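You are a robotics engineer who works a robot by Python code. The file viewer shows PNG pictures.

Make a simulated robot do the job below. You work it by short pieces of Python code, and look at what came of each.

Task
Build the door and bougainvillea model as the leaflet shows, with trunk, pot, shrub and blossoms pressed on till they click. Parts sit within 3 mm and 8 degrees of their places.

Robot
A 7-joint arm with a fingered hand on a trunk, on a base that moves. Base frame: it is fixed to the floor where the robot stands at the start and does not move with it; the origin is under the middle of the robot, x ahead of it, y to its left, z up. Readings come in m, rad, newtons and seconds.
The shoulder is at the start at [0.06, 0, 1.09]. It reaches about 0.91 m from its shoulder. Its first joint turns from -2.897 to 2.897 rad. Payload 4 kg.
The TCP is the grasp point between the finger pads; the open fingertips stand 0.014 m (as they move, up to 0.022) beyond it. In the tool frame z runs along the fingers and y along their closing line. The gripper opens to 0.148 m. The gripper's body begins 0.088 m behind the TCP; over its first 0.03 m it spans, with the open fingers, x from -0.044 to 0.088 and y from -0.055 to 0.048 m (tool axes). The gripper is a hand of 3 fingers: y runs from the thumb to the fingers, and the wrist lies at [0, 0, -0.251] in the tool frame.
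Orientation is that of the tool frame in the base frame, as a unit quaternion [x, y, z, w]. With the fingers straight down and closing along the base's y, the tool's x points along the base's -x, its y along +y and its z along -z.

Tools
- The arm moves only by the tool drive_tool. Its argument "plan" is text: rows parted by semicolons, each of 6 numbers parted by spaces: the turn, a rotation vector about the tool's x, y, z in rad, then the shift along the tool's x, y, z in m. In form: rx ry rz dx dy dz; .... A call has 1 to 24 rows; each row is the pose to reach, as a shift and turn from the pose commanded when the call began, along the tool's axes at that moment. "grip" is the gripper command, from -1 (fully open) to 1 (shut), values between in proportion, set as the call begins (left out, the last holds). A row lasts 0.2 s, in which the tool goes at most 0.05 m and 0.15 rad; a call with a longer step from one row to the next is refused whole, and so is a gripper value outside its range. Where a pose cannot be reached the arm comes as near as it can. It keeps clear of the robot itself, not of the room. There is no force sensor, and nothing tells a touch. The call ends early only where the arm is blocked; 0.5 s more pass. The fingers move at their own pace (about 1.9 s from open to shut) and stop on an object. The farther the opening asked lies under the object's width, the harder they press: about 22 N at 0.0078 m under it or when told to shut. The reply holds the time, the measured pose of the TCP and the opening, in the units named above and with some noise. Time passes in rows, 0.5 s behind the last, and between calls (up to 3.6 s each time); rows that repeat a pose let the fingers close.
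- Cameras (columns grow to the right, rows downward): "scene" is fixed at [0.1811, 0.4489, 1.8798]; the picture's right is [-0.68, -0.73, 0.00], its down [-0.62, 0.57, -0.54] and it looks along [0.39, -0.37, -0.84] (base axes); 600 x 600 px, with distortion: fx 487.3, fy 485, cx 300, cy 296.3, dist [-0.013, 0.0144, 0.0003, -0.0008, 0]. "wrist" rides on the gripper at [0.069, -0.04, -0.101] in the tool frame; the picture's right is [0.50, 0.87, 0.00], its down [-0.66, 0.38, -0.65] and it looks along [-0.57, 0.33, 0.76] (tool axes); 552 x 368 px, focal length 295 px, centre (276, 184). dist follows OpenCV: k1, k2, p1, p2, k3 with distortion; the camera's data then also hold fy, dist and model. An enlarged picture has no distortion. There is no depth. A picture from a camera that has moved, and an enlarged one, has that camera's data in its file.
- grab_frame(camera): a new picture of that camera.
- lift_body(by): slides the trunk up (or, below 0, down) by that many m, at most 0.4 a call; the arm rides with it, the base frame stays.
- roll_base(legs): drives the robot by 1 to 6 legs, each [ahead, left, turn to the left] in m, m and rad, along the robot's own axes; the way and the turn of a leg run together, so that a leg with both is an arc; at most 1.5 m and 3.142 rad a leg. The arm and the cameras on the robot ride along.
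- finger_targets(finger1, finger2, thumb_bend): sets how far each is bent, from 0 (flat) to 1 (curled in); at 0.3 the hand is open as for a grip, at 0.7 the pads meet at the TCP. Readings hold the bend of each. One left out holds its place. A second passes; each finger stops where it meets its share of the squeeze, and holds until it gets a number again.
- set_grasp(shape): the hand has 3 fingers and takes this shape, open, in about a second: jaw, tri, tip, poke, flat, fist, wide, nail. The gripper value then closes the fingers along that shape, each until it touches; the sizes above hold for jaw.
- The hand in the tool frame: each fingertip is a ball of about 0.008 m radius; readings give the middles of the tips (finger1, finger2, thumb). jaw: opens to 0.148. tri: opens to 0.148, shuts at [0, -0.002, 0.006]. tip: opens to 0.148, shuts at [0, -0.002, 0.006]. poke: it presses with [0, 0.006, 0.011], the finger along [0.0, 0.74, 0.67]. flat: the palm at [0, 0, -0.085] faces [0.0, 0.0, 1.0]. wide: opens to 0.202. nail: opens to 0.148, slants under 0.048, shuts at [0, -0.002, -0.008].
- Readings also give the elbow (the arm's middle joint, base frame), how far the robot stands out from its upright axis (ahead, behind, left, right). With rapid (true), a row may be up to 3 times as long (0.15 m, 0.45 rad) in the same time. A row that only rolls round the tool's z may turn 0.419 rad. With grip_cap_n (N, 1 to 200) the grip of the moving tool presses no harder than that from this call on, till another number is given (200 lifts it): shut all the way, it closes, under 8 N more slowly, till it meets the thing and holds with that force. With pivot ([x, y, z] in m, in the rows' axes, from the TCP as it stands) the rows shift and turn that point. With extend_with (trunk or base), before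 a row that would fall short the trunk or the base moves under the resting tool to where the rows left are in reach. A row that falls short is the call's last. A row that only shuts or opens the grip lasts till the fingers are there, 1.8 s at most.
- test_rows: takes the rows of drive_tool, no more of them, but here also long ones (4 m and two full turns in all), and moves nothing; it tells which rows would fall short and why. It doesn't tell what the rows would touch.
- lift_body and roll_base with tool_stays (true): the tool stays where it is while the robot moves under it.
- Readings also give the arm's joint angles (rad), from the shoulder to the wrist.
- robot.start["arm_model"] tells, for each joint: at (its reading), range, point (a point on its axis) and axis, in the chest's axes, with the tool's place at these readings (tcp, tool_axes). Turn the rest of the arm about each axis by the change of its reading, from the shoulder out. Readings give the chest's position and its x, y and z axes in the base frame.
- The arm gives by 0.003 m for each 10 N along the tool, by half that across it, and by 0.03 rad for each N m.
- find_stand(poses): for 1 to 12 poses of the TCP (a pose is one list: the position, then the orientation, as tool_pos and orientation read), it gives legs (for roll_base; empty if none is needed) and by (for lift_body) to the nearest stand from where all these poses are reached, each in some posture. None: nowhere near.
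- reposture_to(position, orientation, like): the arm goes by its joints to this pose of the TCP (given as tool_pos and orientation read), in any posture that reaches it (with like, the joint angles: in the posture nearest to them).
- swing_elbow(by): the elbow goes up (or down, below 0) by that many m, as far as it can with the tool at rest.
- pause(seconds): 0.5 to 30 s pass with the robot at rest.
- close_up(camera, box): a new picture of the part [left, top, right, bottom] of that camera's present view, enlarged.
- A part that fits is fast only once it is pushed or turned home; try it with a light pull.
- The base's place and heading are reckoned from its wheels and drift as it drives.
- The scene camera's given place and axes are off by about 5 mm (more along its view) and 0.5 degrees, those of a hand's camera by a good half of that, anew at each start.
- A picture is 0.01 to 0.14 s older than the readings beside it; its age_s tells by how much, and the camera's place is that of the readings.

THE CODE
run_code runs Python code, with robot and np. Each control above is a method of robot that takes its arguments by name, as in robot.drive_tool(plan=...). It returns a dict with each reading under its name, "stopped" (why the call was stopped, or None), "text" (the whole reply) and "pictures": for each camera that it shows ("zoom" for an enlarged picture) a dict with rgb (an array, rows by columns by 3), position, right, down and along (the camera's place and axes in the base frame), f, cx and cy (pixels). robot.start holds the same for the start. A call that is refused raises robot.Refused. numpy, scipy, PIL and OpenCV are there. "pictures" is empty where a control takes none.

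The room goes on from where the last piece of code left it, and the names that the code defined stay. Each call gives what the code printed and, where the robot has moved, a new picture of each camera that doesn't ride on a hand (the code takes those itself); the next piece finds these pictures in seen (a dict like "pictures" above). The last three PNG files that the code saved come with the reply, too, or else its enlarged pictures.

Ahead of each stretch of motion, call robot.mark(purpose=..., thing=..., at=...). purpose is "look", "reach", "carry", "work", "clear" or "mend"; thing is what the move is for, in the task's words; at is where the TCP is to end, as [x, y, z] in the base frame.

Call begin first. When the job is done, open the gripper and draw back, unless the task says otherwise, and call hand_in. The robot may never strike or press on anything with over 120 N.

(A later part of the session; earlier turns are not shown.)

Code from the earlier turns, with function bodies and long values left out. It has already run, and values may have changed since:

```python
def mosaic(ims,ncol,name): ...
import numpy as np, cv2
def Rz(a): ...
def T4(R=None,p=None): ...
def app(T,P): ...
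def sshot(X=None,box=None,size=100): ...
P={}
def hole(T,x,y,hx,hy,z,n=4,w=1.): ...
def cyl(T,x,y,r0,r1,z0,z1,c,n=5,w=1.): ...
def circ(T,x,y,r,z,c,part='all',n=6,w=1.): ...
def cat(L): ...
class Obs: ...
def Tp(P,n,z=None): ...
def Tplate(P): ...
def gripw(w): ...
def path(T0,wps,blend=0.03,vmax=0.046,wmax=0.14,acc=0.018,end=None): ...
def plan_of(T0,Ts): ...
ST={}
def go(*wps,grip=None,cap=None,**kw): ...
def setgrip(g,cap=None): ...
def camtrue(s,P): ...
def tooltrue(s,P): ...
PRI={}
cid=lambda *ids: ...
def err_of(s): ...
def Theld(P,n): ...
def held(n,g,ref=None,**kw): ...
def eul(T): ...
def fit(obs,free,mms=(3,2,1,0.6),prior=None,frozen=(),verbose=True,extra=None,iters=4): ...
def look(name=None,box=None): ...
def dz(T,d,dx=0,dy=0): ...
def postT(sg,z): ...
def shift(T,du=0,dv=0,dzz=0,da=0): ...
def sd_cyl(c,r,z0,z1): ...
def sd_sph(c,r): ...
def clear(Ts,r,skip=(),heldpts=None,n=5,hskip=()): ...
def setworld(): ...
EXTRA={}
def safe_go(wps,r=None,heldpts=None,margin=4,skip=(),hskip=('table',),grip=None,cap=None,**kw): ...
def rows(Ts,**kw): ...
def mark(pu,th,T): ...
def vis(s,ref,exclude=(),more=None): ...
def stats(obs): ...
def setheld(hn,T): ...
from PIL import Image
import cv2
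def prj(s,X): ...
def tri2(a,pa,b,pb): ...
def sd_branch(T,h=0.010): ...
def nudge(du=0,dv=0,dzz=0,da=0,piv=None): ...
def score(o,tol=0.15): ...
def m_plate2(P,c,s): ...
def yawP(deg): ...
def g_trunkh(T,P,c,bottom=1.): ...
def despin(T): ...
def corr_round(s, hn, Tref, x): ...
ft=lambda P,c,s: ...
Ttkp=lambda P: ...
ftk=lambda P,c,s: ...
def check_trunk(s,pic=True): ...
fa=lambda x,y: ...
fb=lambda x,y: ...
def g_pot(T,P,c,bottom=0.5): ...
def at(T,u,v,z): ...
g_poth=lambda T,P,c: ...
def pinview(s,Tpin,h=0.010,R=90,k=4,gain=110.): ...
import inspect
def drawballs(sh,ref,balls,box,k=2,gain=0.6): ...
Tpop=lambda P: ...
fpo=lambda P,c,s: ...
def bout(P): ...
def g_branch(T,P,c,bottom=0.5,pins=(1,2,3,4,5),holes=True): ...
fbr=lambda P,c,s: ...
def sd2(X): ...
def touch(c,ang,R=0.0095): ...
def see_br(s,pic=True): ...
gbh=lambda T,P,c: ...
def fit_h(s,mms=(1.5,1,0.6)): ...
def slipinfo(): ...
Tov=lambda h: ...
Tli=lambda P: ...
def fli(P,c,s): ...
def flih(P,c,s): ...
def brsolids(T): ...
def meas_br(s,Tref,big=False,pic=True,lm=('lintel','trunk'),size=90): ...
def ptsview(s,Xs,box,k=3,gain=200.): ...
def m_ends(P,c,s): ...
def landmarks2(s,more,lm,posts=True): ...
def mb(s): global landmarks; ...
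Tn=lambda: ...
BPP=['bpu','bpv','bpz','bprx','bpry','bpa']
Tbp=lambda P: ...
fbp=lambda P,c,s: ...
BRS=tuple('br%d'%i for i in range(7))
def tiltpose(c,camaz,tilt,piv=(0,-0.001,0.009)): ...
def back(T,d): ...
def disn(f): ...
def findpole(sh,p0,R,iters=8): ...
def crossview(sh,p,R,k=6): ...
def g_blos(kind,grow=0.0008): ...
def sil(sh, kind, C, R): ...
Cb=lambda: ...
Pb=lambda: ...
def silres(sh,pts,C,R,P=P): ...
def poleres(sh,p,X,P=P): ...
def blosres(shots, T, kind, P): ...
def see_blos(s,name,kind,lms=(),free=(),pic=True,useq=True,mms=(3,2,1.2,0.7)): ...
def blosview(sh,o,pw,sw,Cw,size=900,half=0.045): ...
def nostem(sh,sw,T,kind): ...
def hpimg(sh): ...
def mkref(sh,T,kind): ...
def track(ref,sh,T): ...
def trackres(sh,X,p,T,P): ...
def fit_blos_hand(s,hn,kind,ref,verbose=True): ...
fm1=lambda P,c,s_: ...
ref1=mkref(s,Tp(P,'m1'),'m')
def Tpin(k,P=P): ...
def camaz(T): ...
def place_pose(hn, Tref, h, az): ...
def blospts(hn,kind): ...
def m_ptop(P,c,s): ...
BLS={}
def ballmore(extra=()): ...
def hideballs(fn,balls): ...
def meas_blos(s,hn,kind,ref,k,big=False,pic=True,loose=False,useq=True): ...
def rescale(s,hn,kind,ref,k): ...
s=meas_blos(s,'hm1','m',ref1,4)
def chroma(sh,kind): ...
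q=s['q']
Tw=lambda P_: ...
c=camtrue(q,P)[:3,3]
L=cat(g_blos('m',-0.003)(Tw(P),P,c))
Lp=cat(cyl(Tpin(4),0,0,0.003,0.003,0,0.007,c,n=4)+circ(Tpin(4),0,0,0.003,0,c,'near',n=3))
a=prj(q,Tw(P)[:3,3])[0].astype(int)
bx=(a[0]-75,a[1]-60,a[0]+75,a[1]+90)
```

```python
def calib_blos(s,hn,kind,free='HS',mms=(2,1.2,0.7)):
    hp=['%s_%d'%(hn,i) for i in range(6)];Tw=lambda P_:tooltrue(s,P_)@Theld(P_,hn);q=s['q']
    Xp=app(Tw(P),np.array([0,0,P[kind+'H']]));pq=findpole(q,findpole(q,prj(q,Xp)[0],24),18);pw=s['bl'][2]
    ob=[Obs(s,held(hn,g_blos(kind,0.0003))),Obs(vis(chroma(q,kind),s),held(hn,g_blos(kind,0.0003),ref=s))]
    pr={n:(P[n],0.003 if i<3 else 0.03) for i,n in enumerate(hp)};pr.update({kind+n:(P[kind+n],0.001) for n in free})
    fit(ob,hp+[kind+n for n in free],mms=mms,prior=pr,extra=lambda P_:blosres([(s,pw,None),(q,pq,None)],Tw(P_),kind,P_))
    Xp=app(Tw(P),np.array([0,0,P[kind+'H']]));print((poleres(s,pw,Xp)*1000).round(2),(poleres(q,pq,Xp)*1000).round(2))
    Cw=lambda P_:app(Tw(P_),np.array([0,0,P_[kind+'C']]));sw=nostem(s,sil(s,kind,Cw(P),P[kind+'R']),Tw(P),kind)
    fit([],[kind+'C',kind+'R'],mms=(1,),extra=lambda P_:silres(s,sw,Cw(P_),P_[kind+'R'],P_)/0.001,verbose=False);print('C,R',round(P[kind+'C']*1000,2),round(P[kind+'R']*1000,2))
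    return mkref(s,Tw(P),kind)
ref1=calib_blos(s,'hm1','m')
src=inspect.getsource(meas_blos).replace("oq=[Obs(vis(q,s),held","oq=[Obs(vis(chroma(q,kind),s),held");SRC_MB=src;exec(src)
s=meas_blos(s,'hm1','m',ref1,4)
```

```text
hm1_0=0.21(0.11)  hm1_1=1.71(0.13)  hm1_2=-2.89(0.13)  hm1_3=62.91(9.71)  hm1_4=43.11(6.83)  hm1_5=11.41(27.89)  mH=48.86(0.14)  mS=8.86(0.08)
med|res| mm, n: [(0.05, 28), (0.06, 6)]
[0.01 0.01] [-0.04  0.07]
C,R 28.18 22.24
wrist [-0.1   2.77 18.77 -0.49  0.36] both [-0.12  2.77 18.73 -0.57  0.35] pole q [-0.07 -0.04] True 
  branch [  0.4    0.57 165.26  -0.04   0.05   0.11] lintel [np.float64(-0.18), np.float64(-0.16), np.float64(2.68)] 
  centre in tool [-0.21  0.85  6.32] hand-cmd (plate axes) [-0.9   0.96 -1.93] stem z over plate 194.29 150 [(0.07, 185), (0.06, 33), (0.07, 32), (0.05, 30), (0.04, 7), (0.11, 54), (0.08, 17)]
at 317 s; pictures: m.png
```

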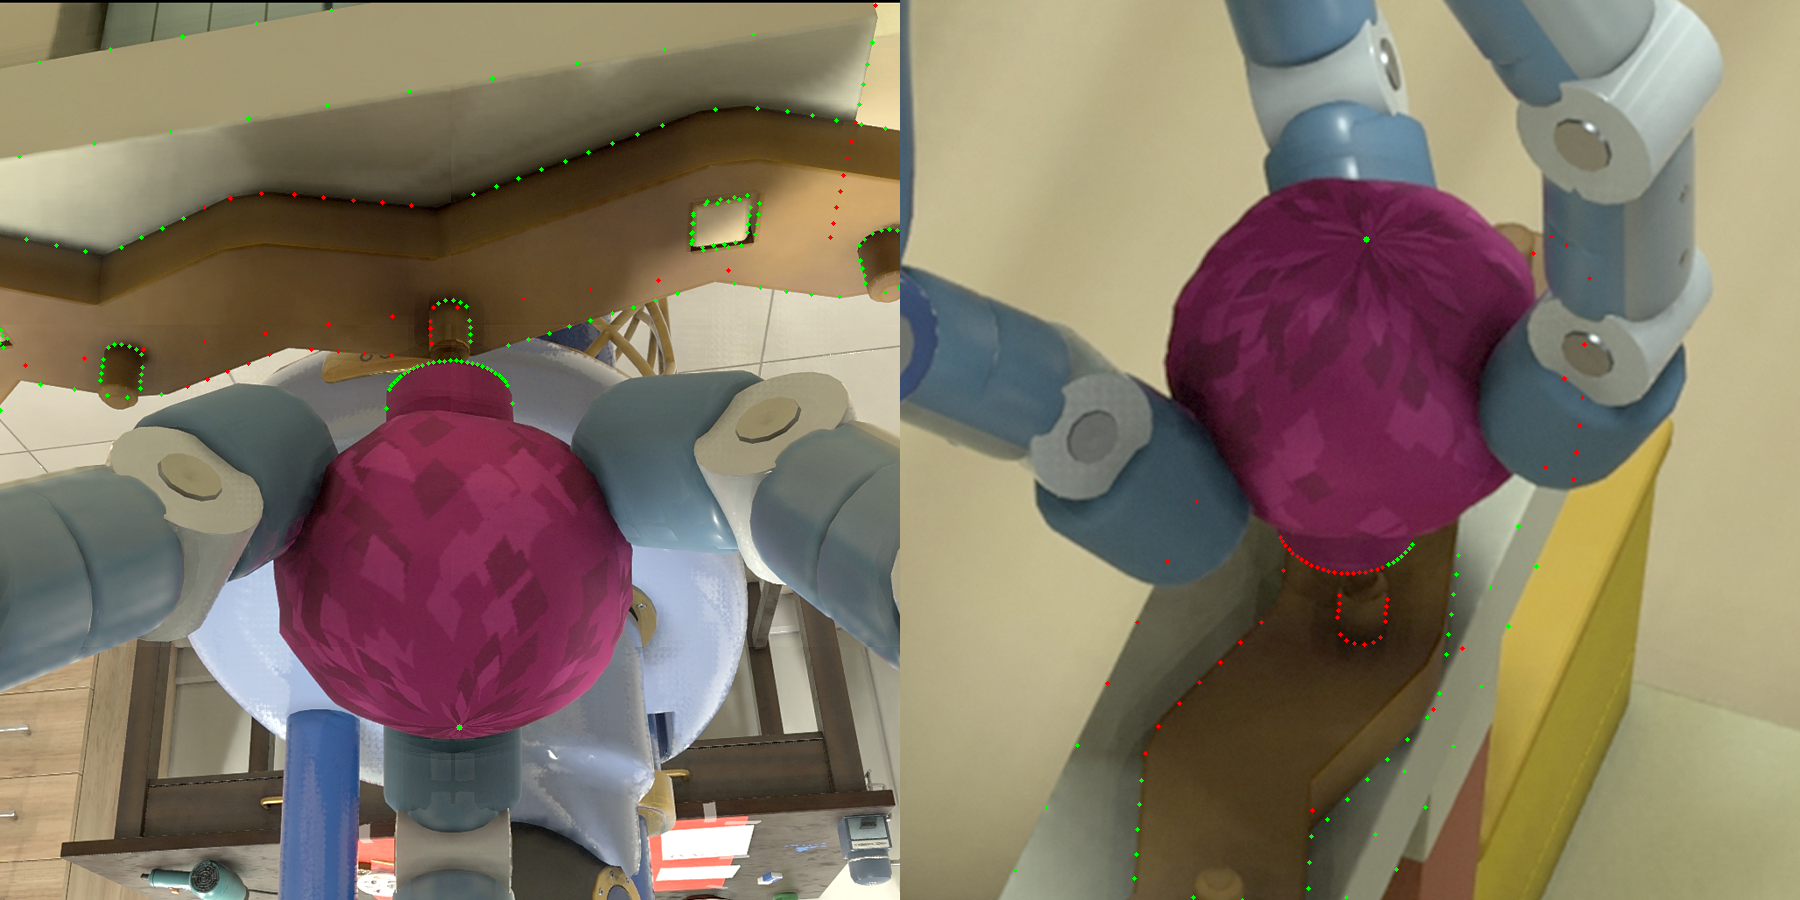

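```python
SRC_MB=SRC_MB.replace("Obs(vis(chroma(q,kind),s),held","Obs(chroma(q,kind),held");exec(SRC_MB)
T=corr_round(s,'hm1',Tpin(4),[0,0.2,10.3,0,0,0]);mark('carry','magenta blossom',T);go(T)
s=meas_blos(look(),'hm1','m',ref1,4)
```

```text
t 318.2 pos [0.6511, -0.0928, 1.1053] w 0.0382 q [-0.524, 0.759, -1.138, 1.251, 0.517, 1.906, 1.738] chest z 1.0893 stopped None
wrist [-0.35  1.38  9.92  0.21  0.2 ] both [-0.4   1.32  9.83  0.16  0.24] pole q [0.01 0.16] True 
  branch [  0.39   0.56 165.22  -0.07   0.1    0.04] lintel [np.float64(-0.24), np.float64(-0.12), np.float64(1.54)] 
  centre in tool [-0.26  0.88  6.39] hand-cmd (plate axes) [-1.13  2.09 -2.4 ] stem z over plate 185.34 150 [(0.07, 150), (0.06, 37), (0.08, 32), (0.04, 30), (0.06, 28), (0.1, 62), (0.06, 18)]
at 318 s; pictures: scene, m.png
```

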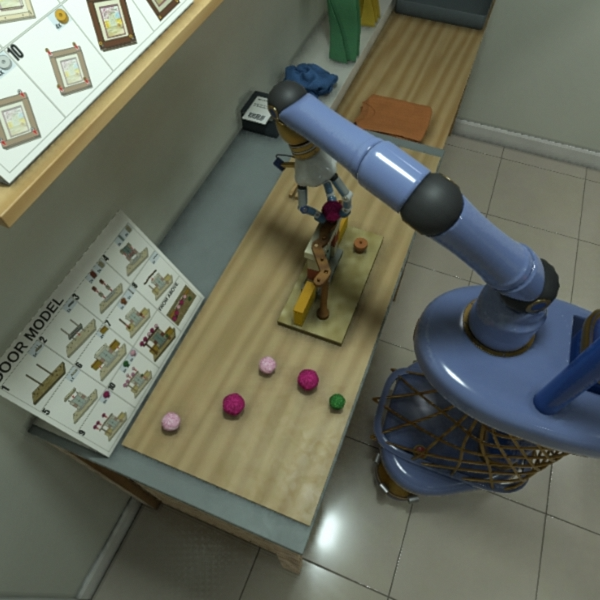

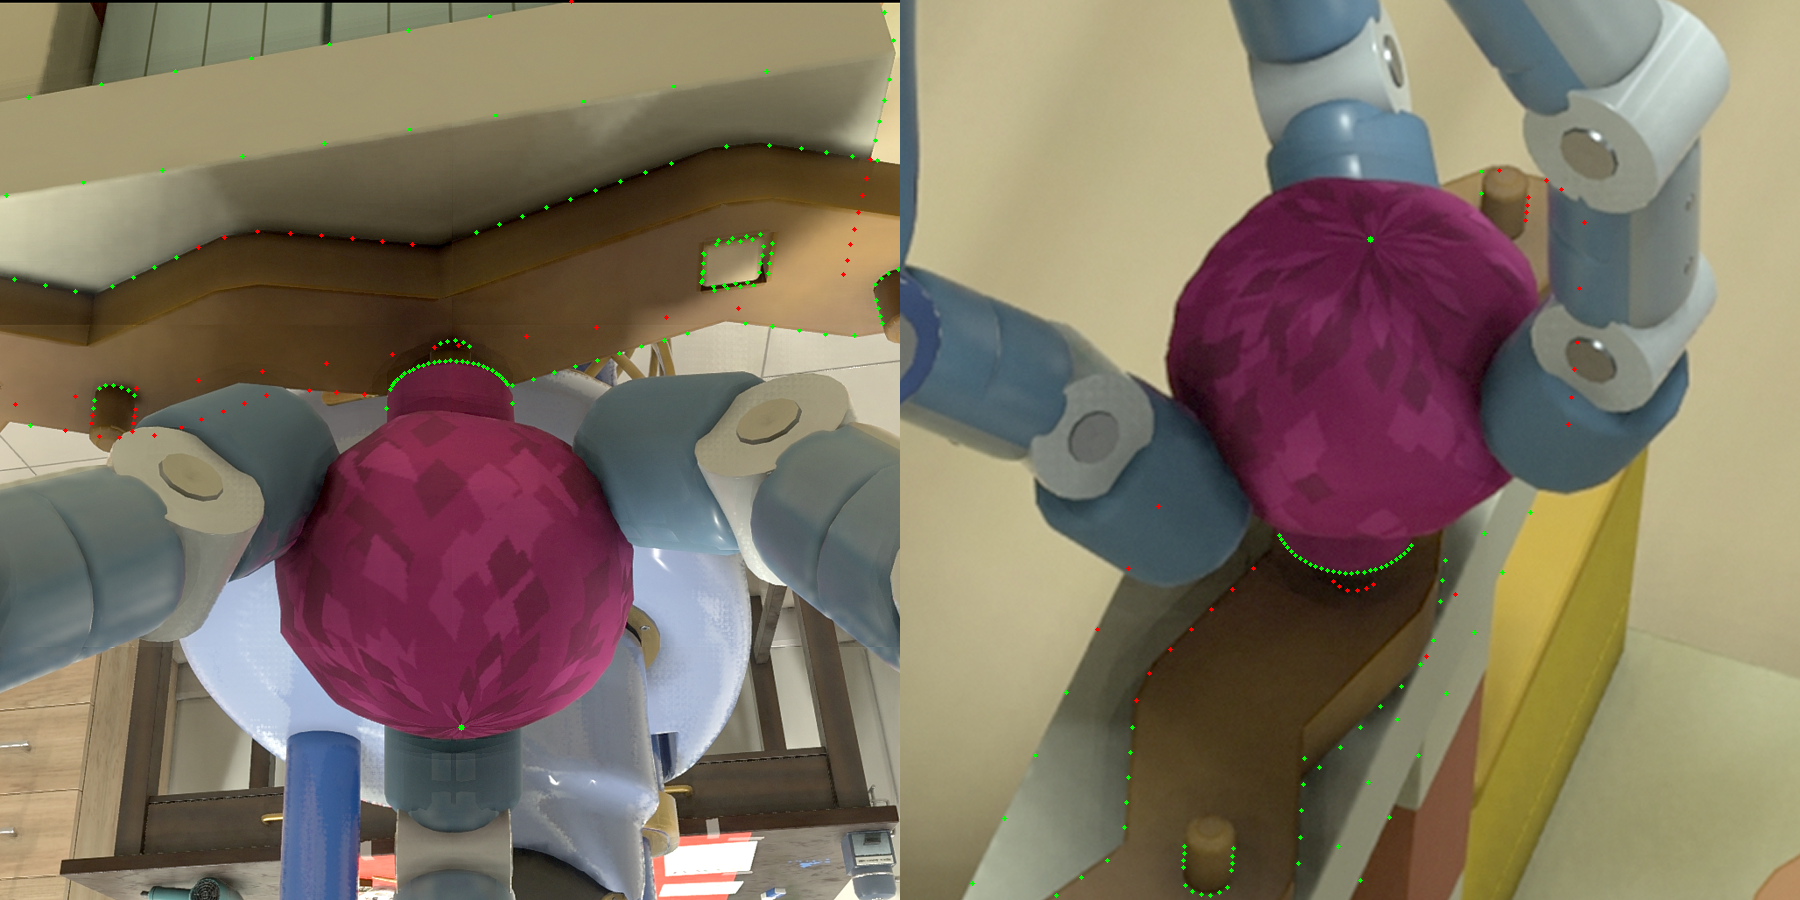

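```python
T1=nudge(0.35,-1.2,-0.5);T=nudge(0.35,-1.2,-3.6);mark('carry','magenta blossom',T);rows([T1,T1,T])
s=meas_blos(look(),'hm1','m',ref1,4)
```

```text
t 319.2 pos [0.652, -0.0935, 1.1033] w 0.0382 q [-0.525, 0.761, -1.136, 1.258, 0.517, 1.901, 1.737] chest z 1.0894 stopped None
wrist [ 0.12  0.7   7.94 -0.11  0.23] both [ 0.09  0.57  7.81 -0.12  0.27] pole q [0.11 0.21] True 
  branch [  0.39   0.54 165.19  -0.07   0.17   0.02] lintel [np.float64(-0.25), np.float64(-0.11), np.float64(1.81)] 
  centre in tool [-0.39  0.97  6.24] hand-cmd (plate axes) [-0.9   2.73 -1.08] stem z over plate 183.26 147 [(0.07, 144), (0.07, 37), (0.09, 32), (0.04, 30), (0.08, 28), (0.11, 63), (0.07, 18)]
at 319 s; pictures: scene, m.png
```

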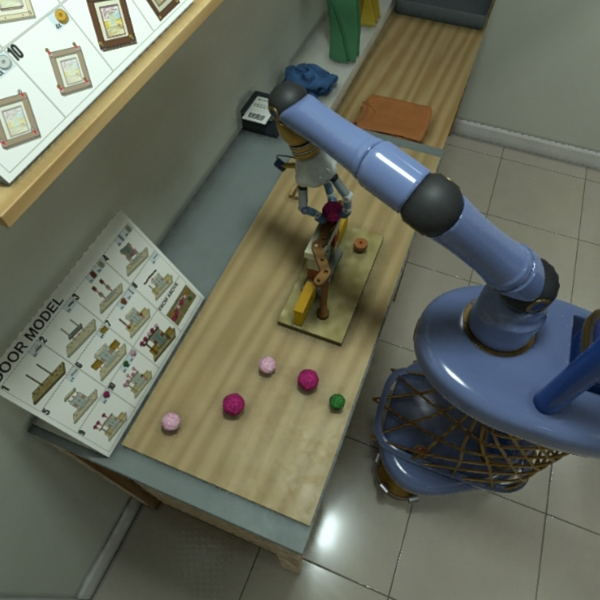

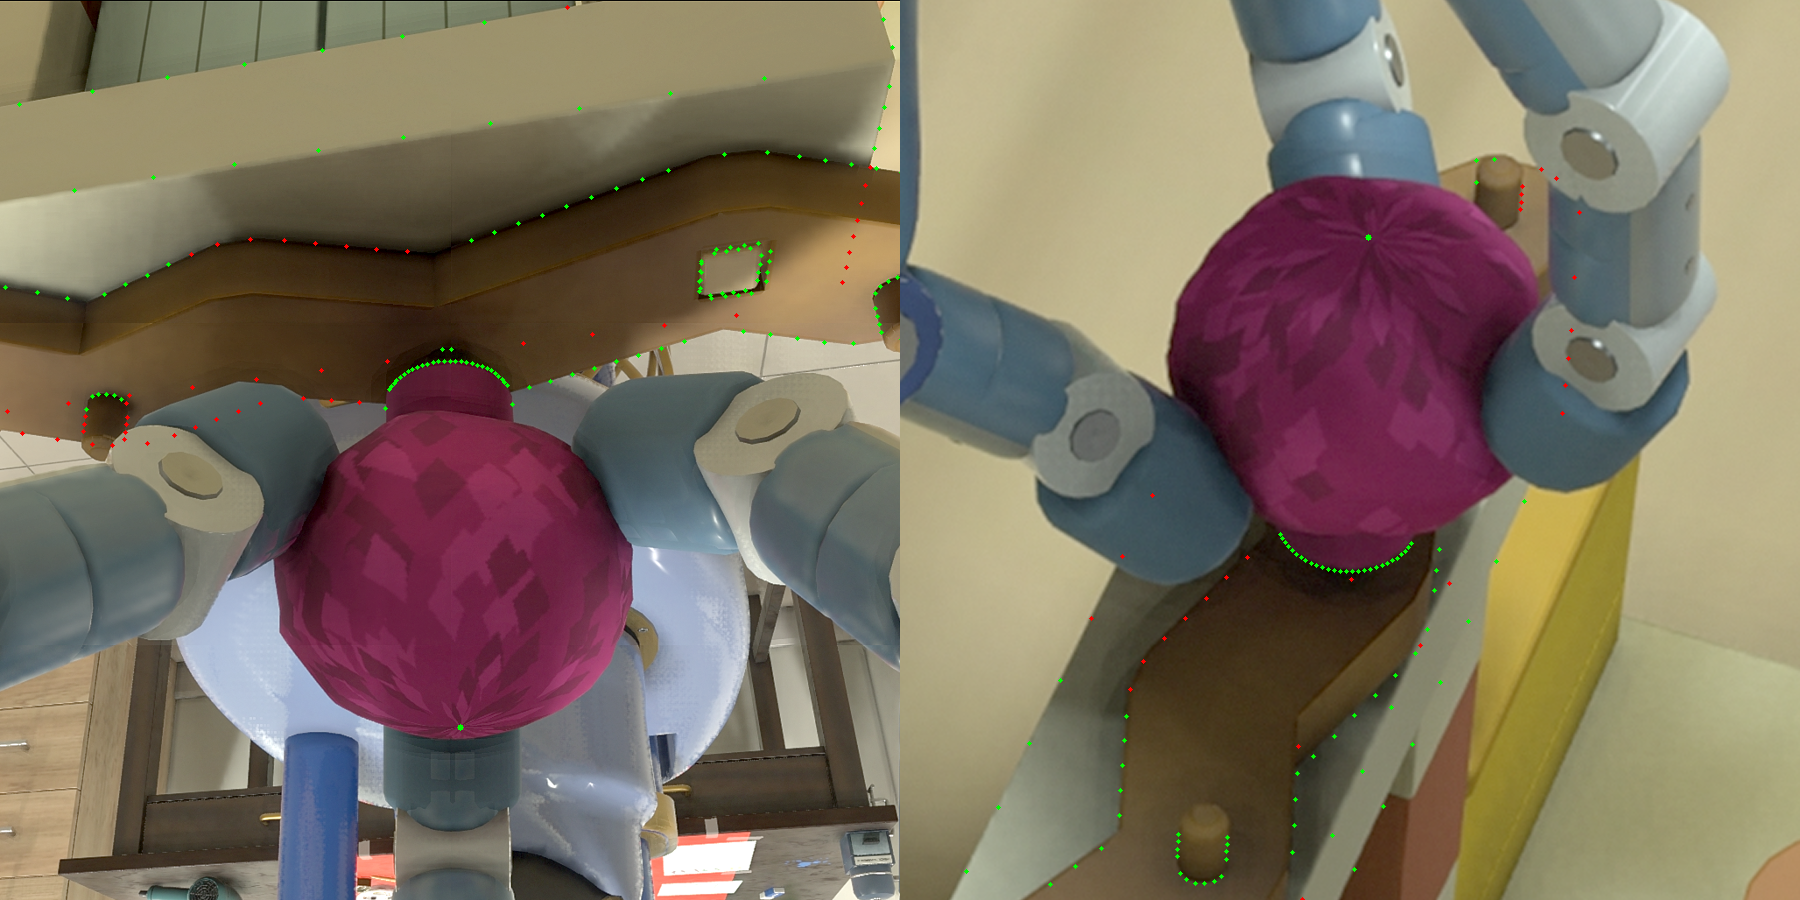

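```python
T=nudge(-0.05,-0.65,0.8);mark('carry','magenta blossom',T);go(T)
s=meas_blos(look(),'hm1','m',ref1,4,pic=False);Image.fromarray(blosview(s,s['bl'][0],None,None,Tpin(4)[:3,3],size=600,half=0.025)).save('a.png')
```

```text
t 319.5 pos [0.652, -0.0934, 1.1034] w 0.0382 q [-0.525, 0.761, -1.136, 1.258, 0.515, 1.901, 1.737] chest z 1.0893 stopped None
wrist [ 0.08  0.64  7.87 -0.05  0.14] both [ 0.04  0.47  7.72 -0.02  0.18] pole q [0.11 0.23] True 
  branch [  0.38   0.52 165.16  -0.04   0.21  -0.01] lintel [np.float64(-0.27), np.float64(-0.12), np.float64(1.91)] 
  centre in tool [-0.41  1.    6.28] hand-cmd (plate axes) [-0.93  3.24 -1.99] stem z over plate 183.13 148 [(0.06, 144), (0.07, 36), (0.09, 32), (0.04, 30), (0.08, 28), (0.13, 63), (0.08, 18)]
at 320 s; pictures: scene, a.png
```

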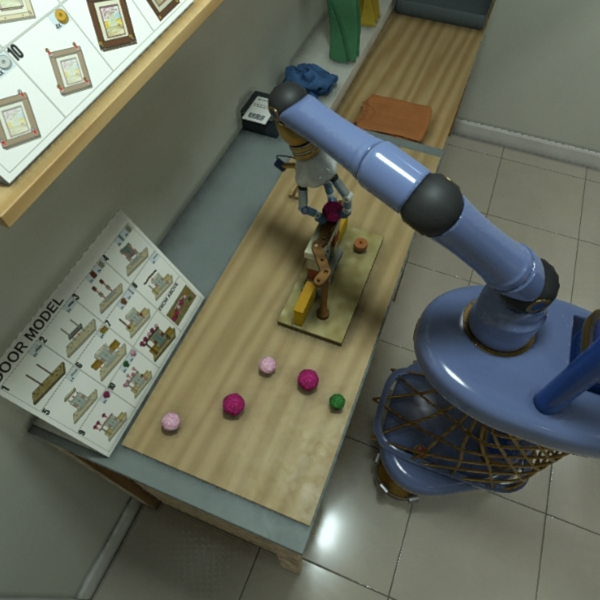

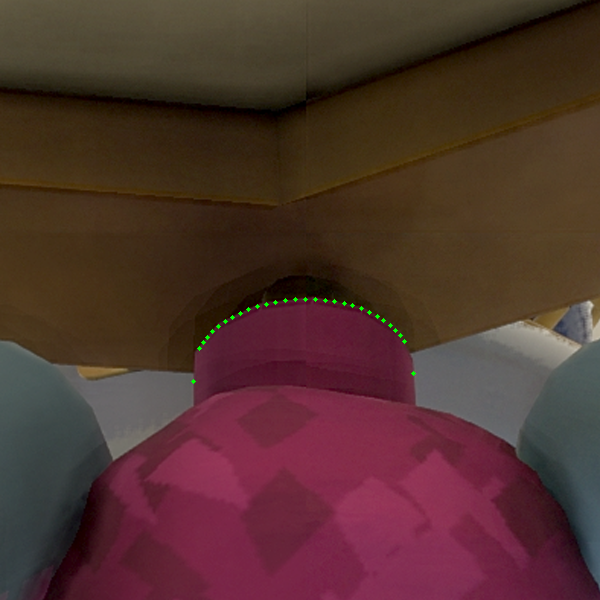

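```python
T=nudge(0,-0.55,-1.6);mark('carry','magenta blossom',T);go(T)
s=meas_blos(look(),'hm1','m',ref1,4,pic=False);Image.fromarray(blosview(s,s['bl'][0],None,None,Tpin(4)[:3,3],size=600,half=0.025)).save('a.png')
```

```text
t 320.1 pos [0.65, -0.0937, 1.1017] w 0.0382 q [-0.532, 0.757, -1.138, 1.274, 0.513, 1.89, 1.735] chest z 1.0893 stopped None
wrist [ 0.15 -0.11  5.28  0.26  0.07] both [ 0.1  -0.23  5.19  0.24  0.08] pole q [0.21 0.34] True 
  branch [  0.4    0.   165.17  -0.     0.3   -0.23] lintel [np.float64(-0.24), np.float64(-0.07), np.float64(1.75)] 
  centre in tool [-0.41  1.01  6.42] hand-cmd (plate axes) [-0.88  2.41 -2.82] stem z over plate 180.57 145 [(0.06, 138), (0.07, 37), (0.08, 32), (0.04, 27), (0.08, 28), (0.19, 66), (0.08, 17)]
at 320 s; pictures: scene, a.png
```

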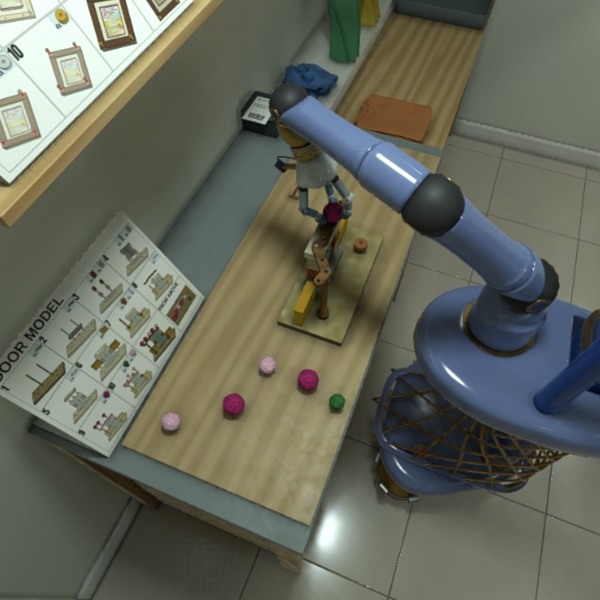

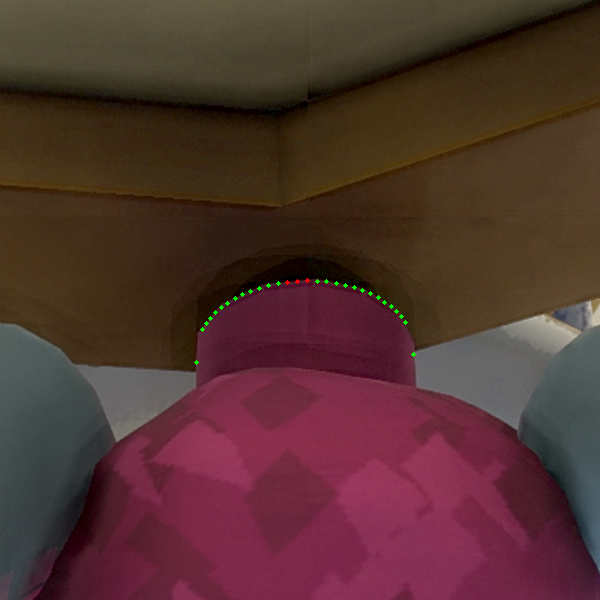

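```python
def step(hn,kind,ref,k,du,dv,dzz,pu='work',thing='magenta blossom',**kw):
    T=nudge(du,dv,dzz);mark(pu,thing,T);go(T)
    s=meas_blos(look(),hn,kind,ref,k,pic=False,**kw);Image.fromarray(blosview(s,s['bl'][0],None,None,Tpin(k)[:3,3],size=600,half=0.025)).save('a.png');return s
s=step('hm1','m',ref1,4,-0.2,0.2,-4.0,pu='carry')
```

```text
t 320.7 pos [0.6502, -0.0944, 1.0975] w 0.0382 q [-0.534, 0.759, -1.136, 1.283, 0.515, 1.88, 1.733] chest z 1.0893 stopped None
wrist [0.11 0.03 1.42 0.23 0.07] both [ 0.16 -0.13  1.37  0.17  0.09] pole q [-0.06  0.22] True 
  branch [  0.38   0.03 165.18  -0.19   0.13  -0.2 ] lintel [np.float64(-0.2), np.float64(-0.14), np.float64(1.34)] 
  centre in tool [-0.42  1.05  6.32] hand-cmd (plate axes) [-0.81  2.49 -2.64] stem z over plate 176.85 144 [(0.06, 128), (0.07, 40), (0.08, 32), (0.07, 15), (0.14, 28), (0.11, 71), (0.08, 17)]
at 321 s; pictures: scene, a.png
```

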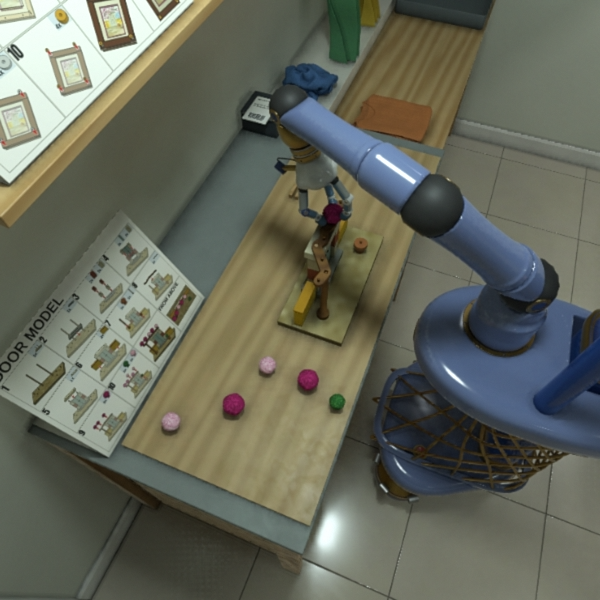

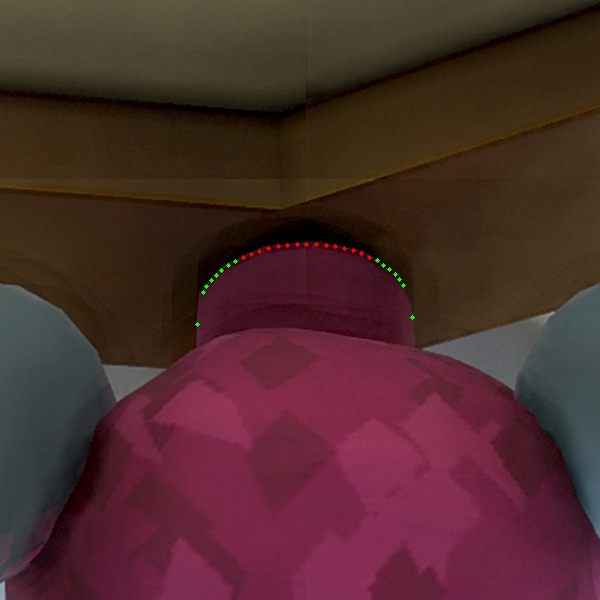

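```python
s=step('hm1','m',ref1,4,0,0,-1.9)
```

```text
t 321.1 pos [0.6499, -0.0937, 1.0968] w 0.0383 q [-0.534, 0.761, -1.134, 1.285, 0.515, 1.878, 1.735] chest z 1.0894 stopped None
wrist [ 0.14  0.04  0.81  0.25 -0.01] both [ 0.17 -0.02  0.81  0.18 -0.04] pole q [-0.04  0.08] True 
  branch [  0.43  -0.03 165.17  -0.16   0.22  -0.24] lintel [np.float64(-0.17), np.float64(-0.15), np.float64(1.31)] 
  centre in tool [-0.44  1.13  6.19] hand-cmd (plate axes) [-0.8   2.52 -1.49] stem z over plate 176.25 145 [(0.06, 127), (0.07, 40), (0.1, 32), (0.07, 17), (0.14, 28), (0.15, 70), (0.07, 17)]
at 321 s; pictures: scene, a.png
```

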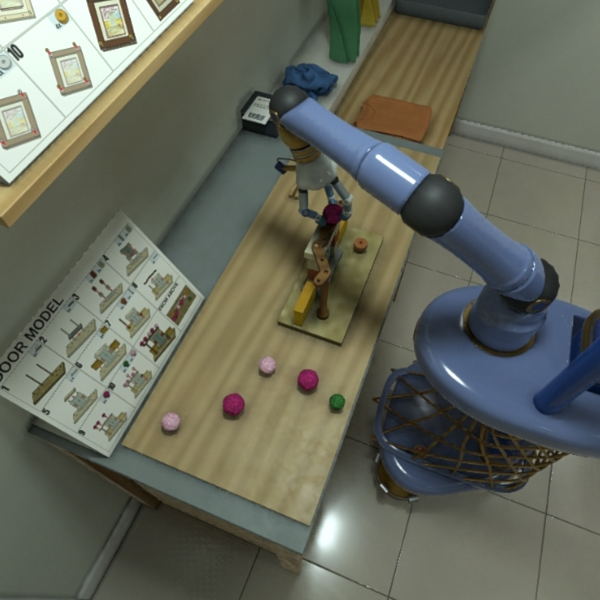

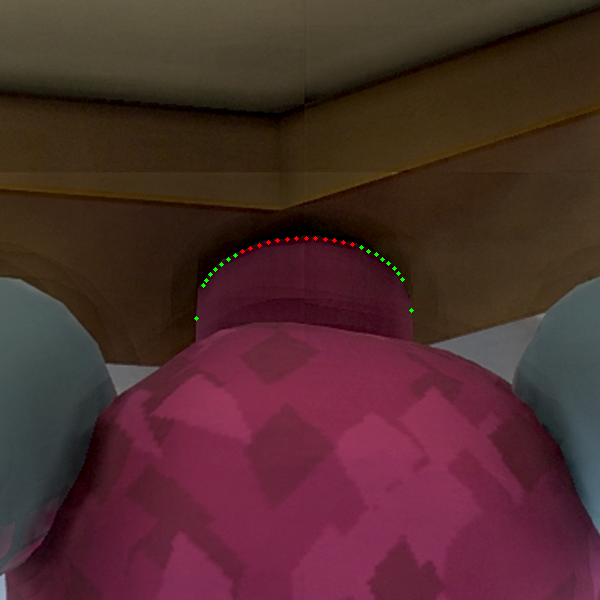

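```python
s=step('hm1','m',ref1,4,0,0,-2.0)
```

```text
t 321.5 pos [0.6502, -0.094, 1.0947] w 0.0382 q [-0.532, 0.763, -1.133, 1.285, 0.517, 1.876, 1.733] chest z 1.0894 stopped None
wrist [-0.27 -0.4   0.23 -1.31  0.27] both [-0.09 -0.5   0.27 -1.46  0.09] pole q [-0.39 -0.25] True 
  branch [  0.42  -0.04 165.2    0.06   0.24  -0.21] lintel [np.float64(-0.17), np.float64(-0.16), np.float64(1.16)] 
  centre in tool [-0.61  1.31  5.84] hand-cmd (plate axes) [-1.04  2.78 -0.48] stem z over plate 175.69 146 [(0.06, 124), (0.06, 40), (0.13, 32), (0.05, 27), (0.09, 28), (0.15, 70), (0.09, 17)]
at 321 s; pictures: scene, a.png
```

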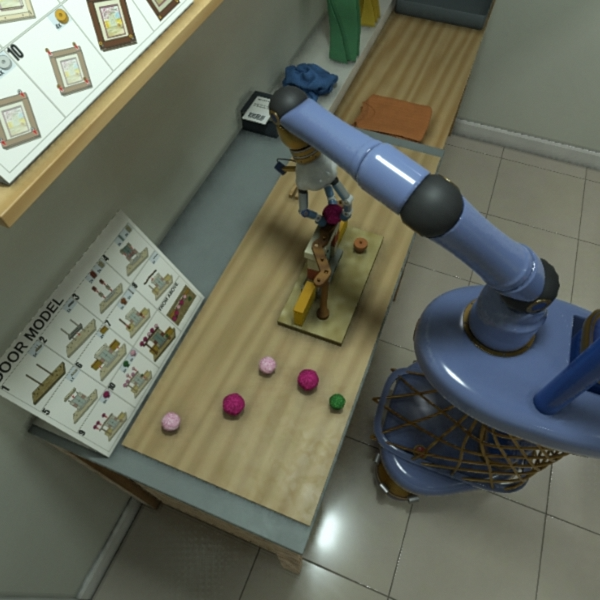

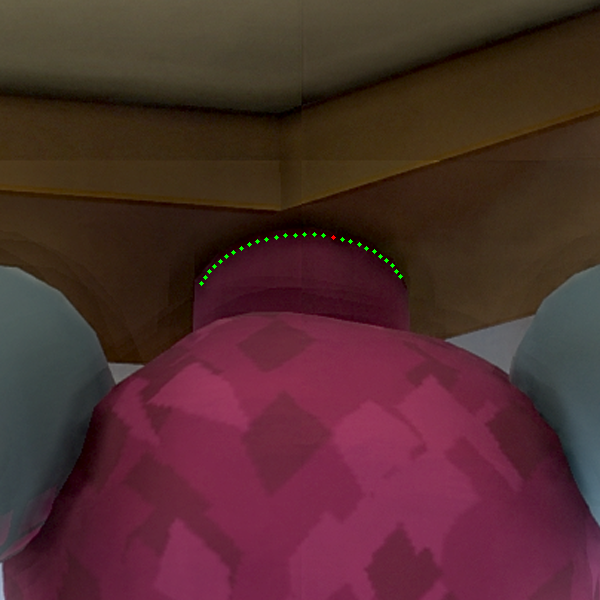

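```python
s=step('hm1','m',ref1,4,0,0,-2.0)
```

```text
t 321.9 pos [0.6503, -0.0943, 1.0943] w 0.0383 q [-0.531, 0.763, -1.133, 1.285, 0.517, 1.874, 1.731] chest z 1.0895 stopped None
wrist [-0.23 -0.43  0.23 -1.39  0.24] both [-0.16 -0.42  0.31 -1.54  0.12] pole q [-0.32 -0.17] True 
  branch [  0.45  -0.03 165.16   0.17   0.25  -0.21] lintel [np.float64(-0.17), np.float64(-0.14), np.float64(1.61)] 
  centre in tool [-0.91  1.15  5.47] hand-cmd (plate axes) [-0.77  2.81  1.1 ] stem z over plate 175.67 148 [(0.07, 125), (0.05, 40), (0.12, 32), (0.06, 28), (0.1, 28), (0.16, 70), (0.06, 17)]
at 322 s; pictures: scene, a.png
```

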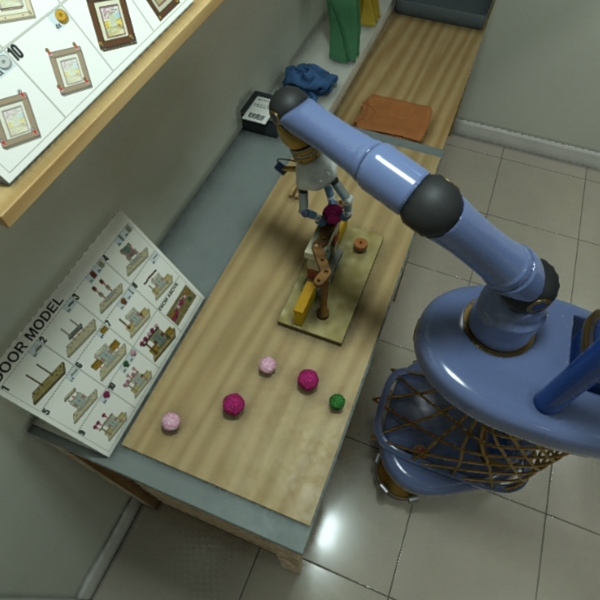

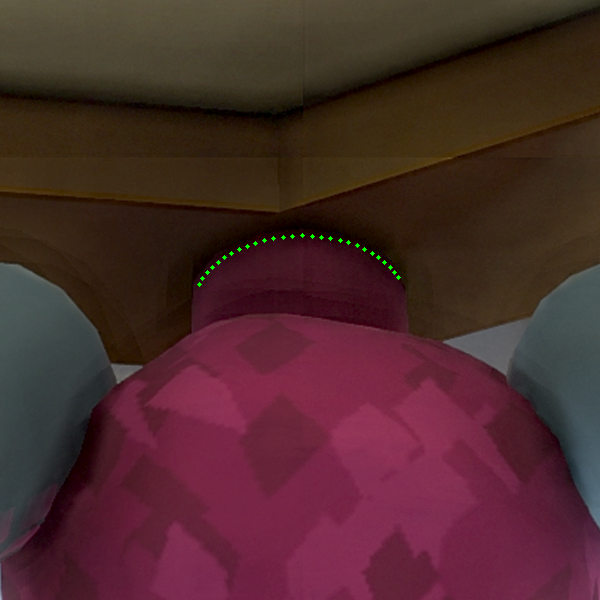

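```python
s=step('hm1','m',ref1,4,0,0,6.3,loose=True)
```

```text
t 322.6 pos [0.6508, -0.0936, 1.0991] w 0.0383 q [-0.531, 0.759, -1.133, 1.279, 0.513, 1.881, 1.733] chest z 1.088 stopped None
wrist [-0.19 -0.47  0.35 -3.38  0.5 ] both [-0.12 -0.62  0.26 -2.04  0.22] pole q [-1.05 -0.5 ] False 
  branch [  0.35   1.29 167.12   1.03   0.93  -0.23] lintel [np.float64(-0.39), np.float64(1.09), np.float64(4.14)] 
  centre in tool [-0.78  1.13  6.19] hand-cmd (plate axes) [-0.33  3.78 -2.94] stem z over plate 177.23 147 [(0.06, 126), (0.06, 40), (0.27, 25), (0.06, 28), (0.36, 27), (0.27, 49), (0.71, 5)]
at 323 s; pictures: scene, a.png
```

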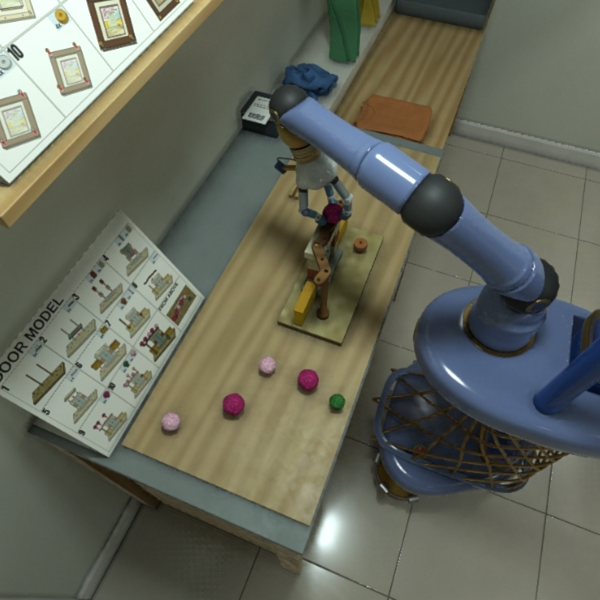

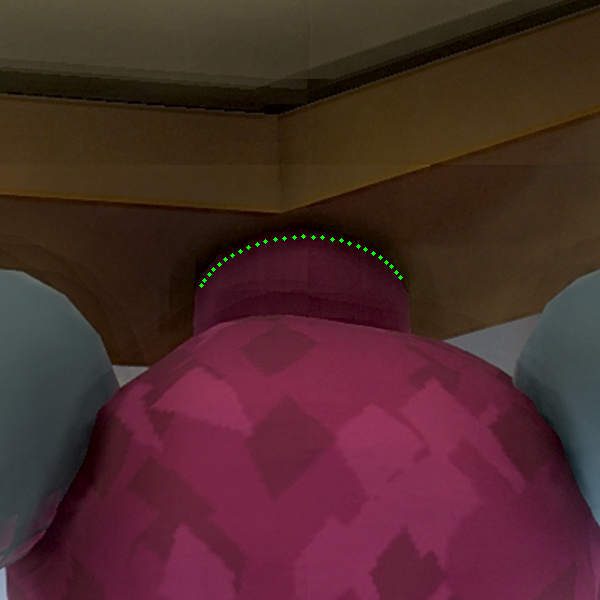

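```python
for k,v in zip(BPP,[0.0004,0.0,0.1652,0,0.002,-0.003]): P[k]=v
P.update(lpu=-0.00018,lpv=-0.00014,lpa=0.0014)
s=step('hm1','m',ref1,4,0,0,-2.6)
```

```text
t 323.1 pos [0.6504, -0.0954, 1.0964] w 0.0383 q [-0.532, 0.761, -1.131, 1.285, 0.515, 1.876, 1.735] chest z 1.0882 stopped None
wrist [-0.24 -0.43  0.24 -1.42  0.23] both [-0.12 -0.5   0.25 -1.51  0.1 ] pole q [-0.38 -0.16] True 
  branch [  0.61   0.15 165.48   0.45   0.38  -0.3 ] lintel [np.float64(-0.04), np.float64(-0.16), np.float64(1.82)] 
  centre in tool [-0.79  1.25  6.07] hand-cmd (plate axes) [-0.64  2.91 -1.87] stem z over plate 175.84 144 [(0.06, 125), (0.07, 41), (0.19, 32), (0.06, 28), (0.1, 28), (0.12, 68), (0.08, 17)]
at 323 s; pictures: scene, a.png
```

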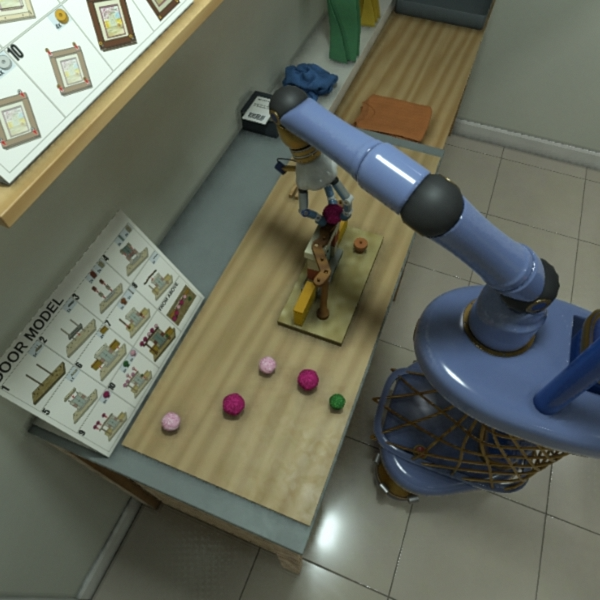

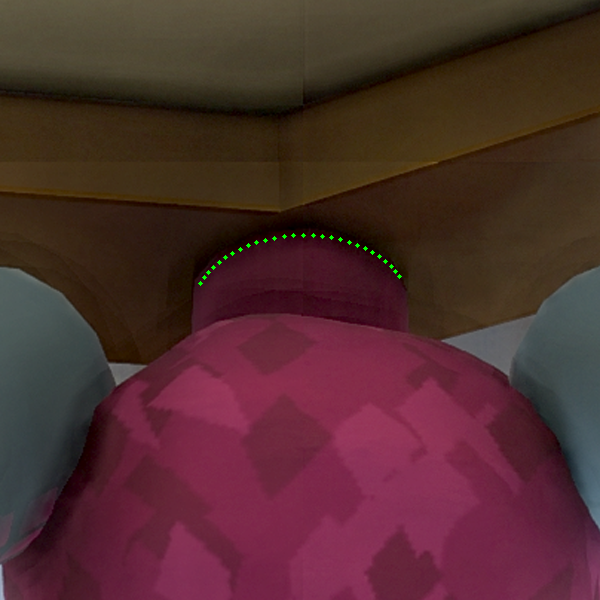

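```python
P.update(polex=0.,poley=0.)
def poleX(T,kind,P): return app(T,np.array([P['polex'],P['poley'],P[kind+'H']]))
def blosres(shots,T,kind,P):
    C=app(T,np.array([0,0,P[kind+'C']]));X=poleX(T,kind,P);r=[np.zeros(1)]
    for sh,p,sp in shots:
        if p is not None: r.append(poleres(sh,p,X,P)/(0.00008 if sh['cam']=='wrist' else 0.00018))
        if sp is not None and len(sp): r.append(np.tanh(silres(sh,sp,C,P[kind+'R'],P)/0.002)*0.002/0.003)
    return np.concatenate(r)
SQ={}
P.update(pR=0.0185,pC=0.025,gR=0.017,gC=0.024)
ims=[]
for nm in ('m2','m3','p1','p2','gr'):
    kind=nm[0];Cw=lambda P_:app(Tp(P_,nm),np.array([0,0,P_[kind+'C']]));q=sshot(Cw(P),size=40);SQ[nm]=q;old=np.array([P[nm+'x'],P[nm+'y']])
    for it in range(3):
        sp=sil(q,kind,Cw(P),P[kind+'R']);fit([],[nm+'x',nm+'y']+([kind+'R'] if kind!='m' else []),mms=(1,),extra=lambda P_:silres(q,sp,Cw(P_),P_[kind+'R'],P_)/0.001,verbose=False)
    print(nm,len(sp),((np.array([P[nm+'x'],P[nm+'y']])-old)*1000).round(1),round(P[kind+'R']*1000,2),round(np.std(silres(q,sp,Cw(P),P[kind+'R']))*1000,2))
    ims.append(blosview(q,[],None,sp,Cw(P),size=400,half=0.035))
mosaic(ims,3,'m.png')
BLS['m1']=(4,'m')
def setblos():
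    for nm,(k,kind) in BLS.items():
        EXTRA['on_'+nm]=sd_sph(list(app(Tpin(k),np.array([0,0,P[kind+'C']]))),P[kind+'R']+0.0005);EXTRA['st_'+nm]=sd_cyl(Tpin(k)[:2,3],0.009,Tpin(k)[2,3],Tpin(k)[2,3]+0.012)
    EXTRA['branch']=sd_branch(Tbp(P));setworld()
setblos()
c2=app(Tp(P,'m2'),np.array([0,0,P['mC']]));Tg=tiltpose(c2,80,20,piv=(0,0,0.009))
T0=ST['cmd'];W1=back(T0,0.028);W2=shift(back(T0,0.04),-0.04,-0.005,0.035);W3=at(Tg,0.15,0.51,W2[2,3]-0.005);W4=dz(back(Tg,0.03),0.08);W5=dz(back(Tg,0.025),0.025)
Ts=path(T0,[W1,W2,W3,W4,W5]);print(len(Ts))
for cl in clear([T0]+Ts,np.array([0.039]*3),n=6): print(cl)
for cl in clear([W5,back(Tg,0.02),Tg],np.array([0.039]*3),n=6): print(cl)
print(robot.test_rows(plan=plan_of(T0,[W1,W2,W3,W5,Tg,dz(Tg,0.25),tiltpose(app(Tpin(1),np.array([0,0,0.028])),80,24)]))['text'][:400])
```

```text
m2 72 [ 0.4 -0.2] 22.24 0.45
m3 72 [0.6 0.4] 22.24 0.48
p1 70 [0.1 0.2] 18.5 0.79
p2 62 [-0.  -0.5] 18.39 1.22
gr 72 [0.5 0.1] 17.01 0.28
13
(6.6, 'on_m1', 'thd', np.float64(0.0))
(8.7, 'branch', 'thd', np.float64(0.0))
(10.5, 'postR', 'f1d', np.float64(0.0))
(18.3, 'lintel', 'thd', np.float64(0.0))
(19.8, 'st_m1', 'thd', np.float64(0.0))
(27.0, 'm2', 'thd', np.float64(1.0))
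(6.2, 'm2', 'f2d', np.float64(1.0))
(11.6, 'table', 'f1d', np.float64(1.0))
(13.7, 'gr', 'f2d', np.float64(1.0))
(37.3, 'p1', 'thm', np.float64(1.0))
(47.8, 'wBp', 'f1p', np.float64(0.64))
(54.3, 'plate', 'f1m', np.float64(1.0))
every row is in reach
fingertips at the last pose, as now bent (base frame): [[0.576, 0.018, 1.087], [0.536, 0.03, 1.103], [0.564, 0.06, 1.087]]
at 323 s; pictures: scene, m.png
```

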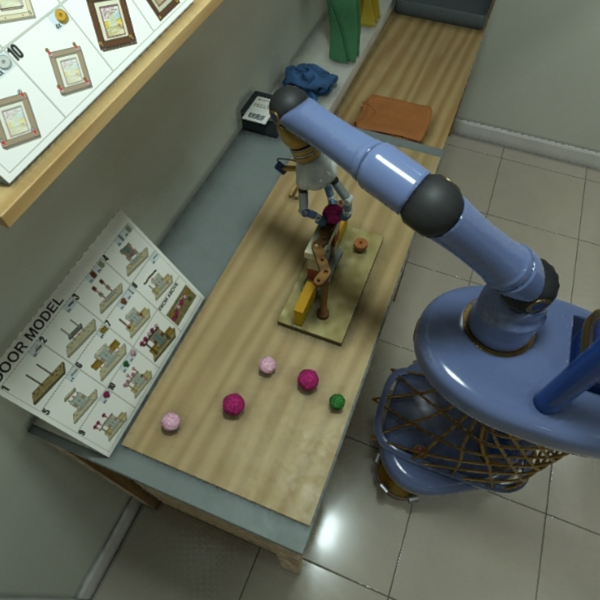

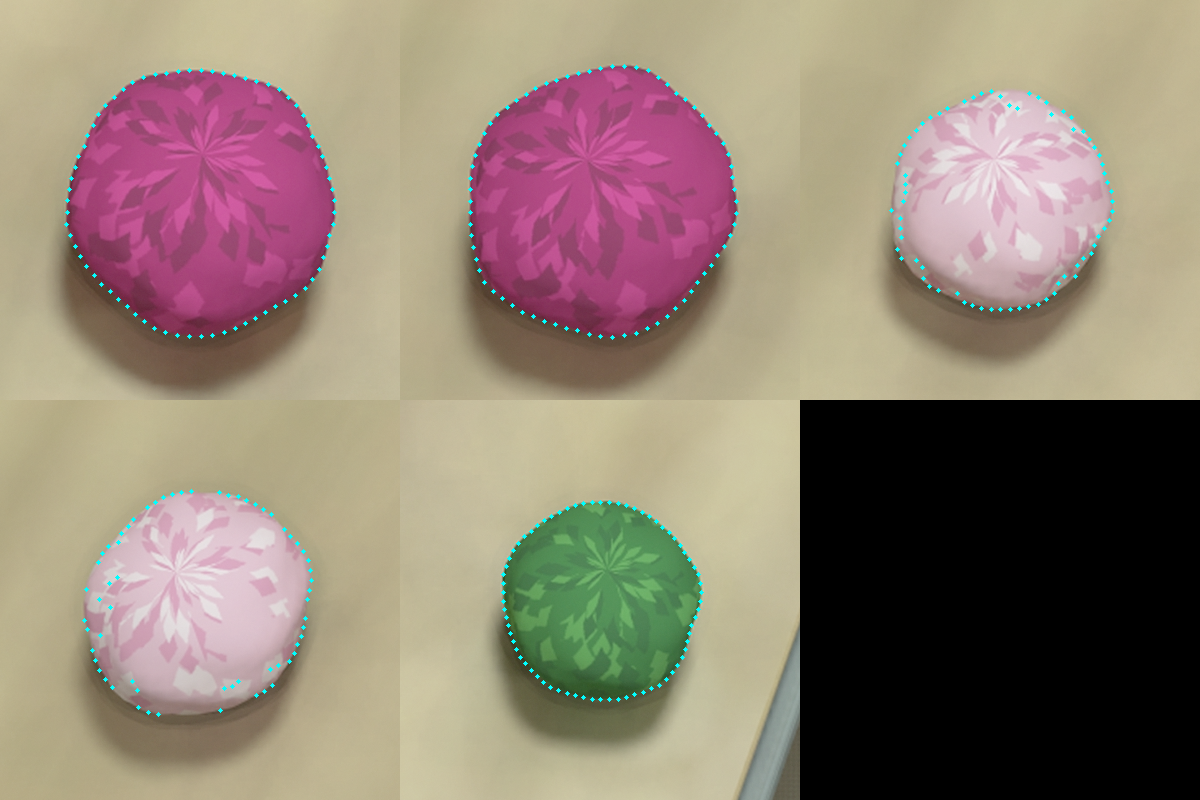

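```python
mark('clear','magenta blossom',W1);setgrip(gripw(0.062))
mark('reach','magenta blossom',W5);safe_go([W1,W2,W3,W4,W5],margin=4)
def see_blos(s,name,kind,lms=(),free=(),pic=True,mms=(3,2,1.2,0.7),sp=(0.003,0.003,0.001)):
    T=lambda P_:Tp(P_,name);Cw=lambda:app(T(P),np.array([0,0,P[kind+'C']]))
    f=lambda P,c,s_:g_blos(kind,0.0003)(Tp(P,name),P,c)
    pr=dict(PRI);pr.update({n:(0,0.003 if i<2 else 0.0015 if i==2 else 0.003) for i,n in enumerate(cid(s['id']))});pr.update({n:(P[n],0.003) for n in free})
    ol=[Obs(vis(s,s,ex_),fn) for ex_,fn in lms]
    for it in range(2):
        sw=nostem(s,sil(s,kind,Cw(),P[kind+'R']),T(P),kind)
        fit(ol,cid(s['id']),mms=(4,2) if it==0 else (1.5,),prior=pr,extra=lambda P_:3*blosres([(s,None,sw)],T(P_),kind,P_),verbose=False)
    ob=ol+[Obs(s,f)];shots=[(s,None,sw)]
    fit(ob,cid(s['id'])+list(free),mms=mms,prior=pr,extra=lambda P_:2*blosres(shots,T(P_),kind,P_),verbose=False)
    s['shots']=shots;s['ob']=ob
    print('centre in tool',(app(np.linalg.inv(tooltrue(s,P)),Cw())*1000).round(2),'sil',round(np.std(silres(s,sw,Cw(),P[kind+'R']))*1000,2),round(np.mean(silres(s,sw,Cw(),P[kind+'R']))*1000,2),len(sw),stats(ob),'err',eul(err_of(s)))
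    if pic: Image.fromarray(blosview(s,ob[-1],None,sw,Cw(),size=700)).save('a.png')
s=look();see_blos(s,'m2','m')
```

```text
t 324.5 pos [0.6505, -0.0957, 1.0962] w 0.0625 q [-0.532, 0.761, -1.133, 1.285, 0.515, 1.874, 1.735] chest z 1.0881 stopped None
[[0.033, 0.0189, 0.0064], [-0.0343, 0.0191, 0.0064], [-0.0001, -0.0388, 0.0066]] [0.53, 0.53, 0.53]
clear [(6.2, 'on_m1', 'f1d', 0.0), (8.7, 'branch', 'thd', 0.0), (10.7, 'postR', 'f1d', 0.0), (18.4, 'lintel', 'thd', 0.0)]
t 327.5 pos [0.4771, 0.1536, 0.9459] w 0.0626 q [-0.876, 0.719, -0.564, 1.525, 0.552, 1.347, 2.435] chest z 1.0887 stopped None
centre in tool [ 4.07 -3.53 54.48] sil 0.57 0.1 60 [(0.05, 22)] err [ 2.88 -1.05  3.03 -0.33  0.48 -0.18]
at 327 s; pictures: scene, a.png
```

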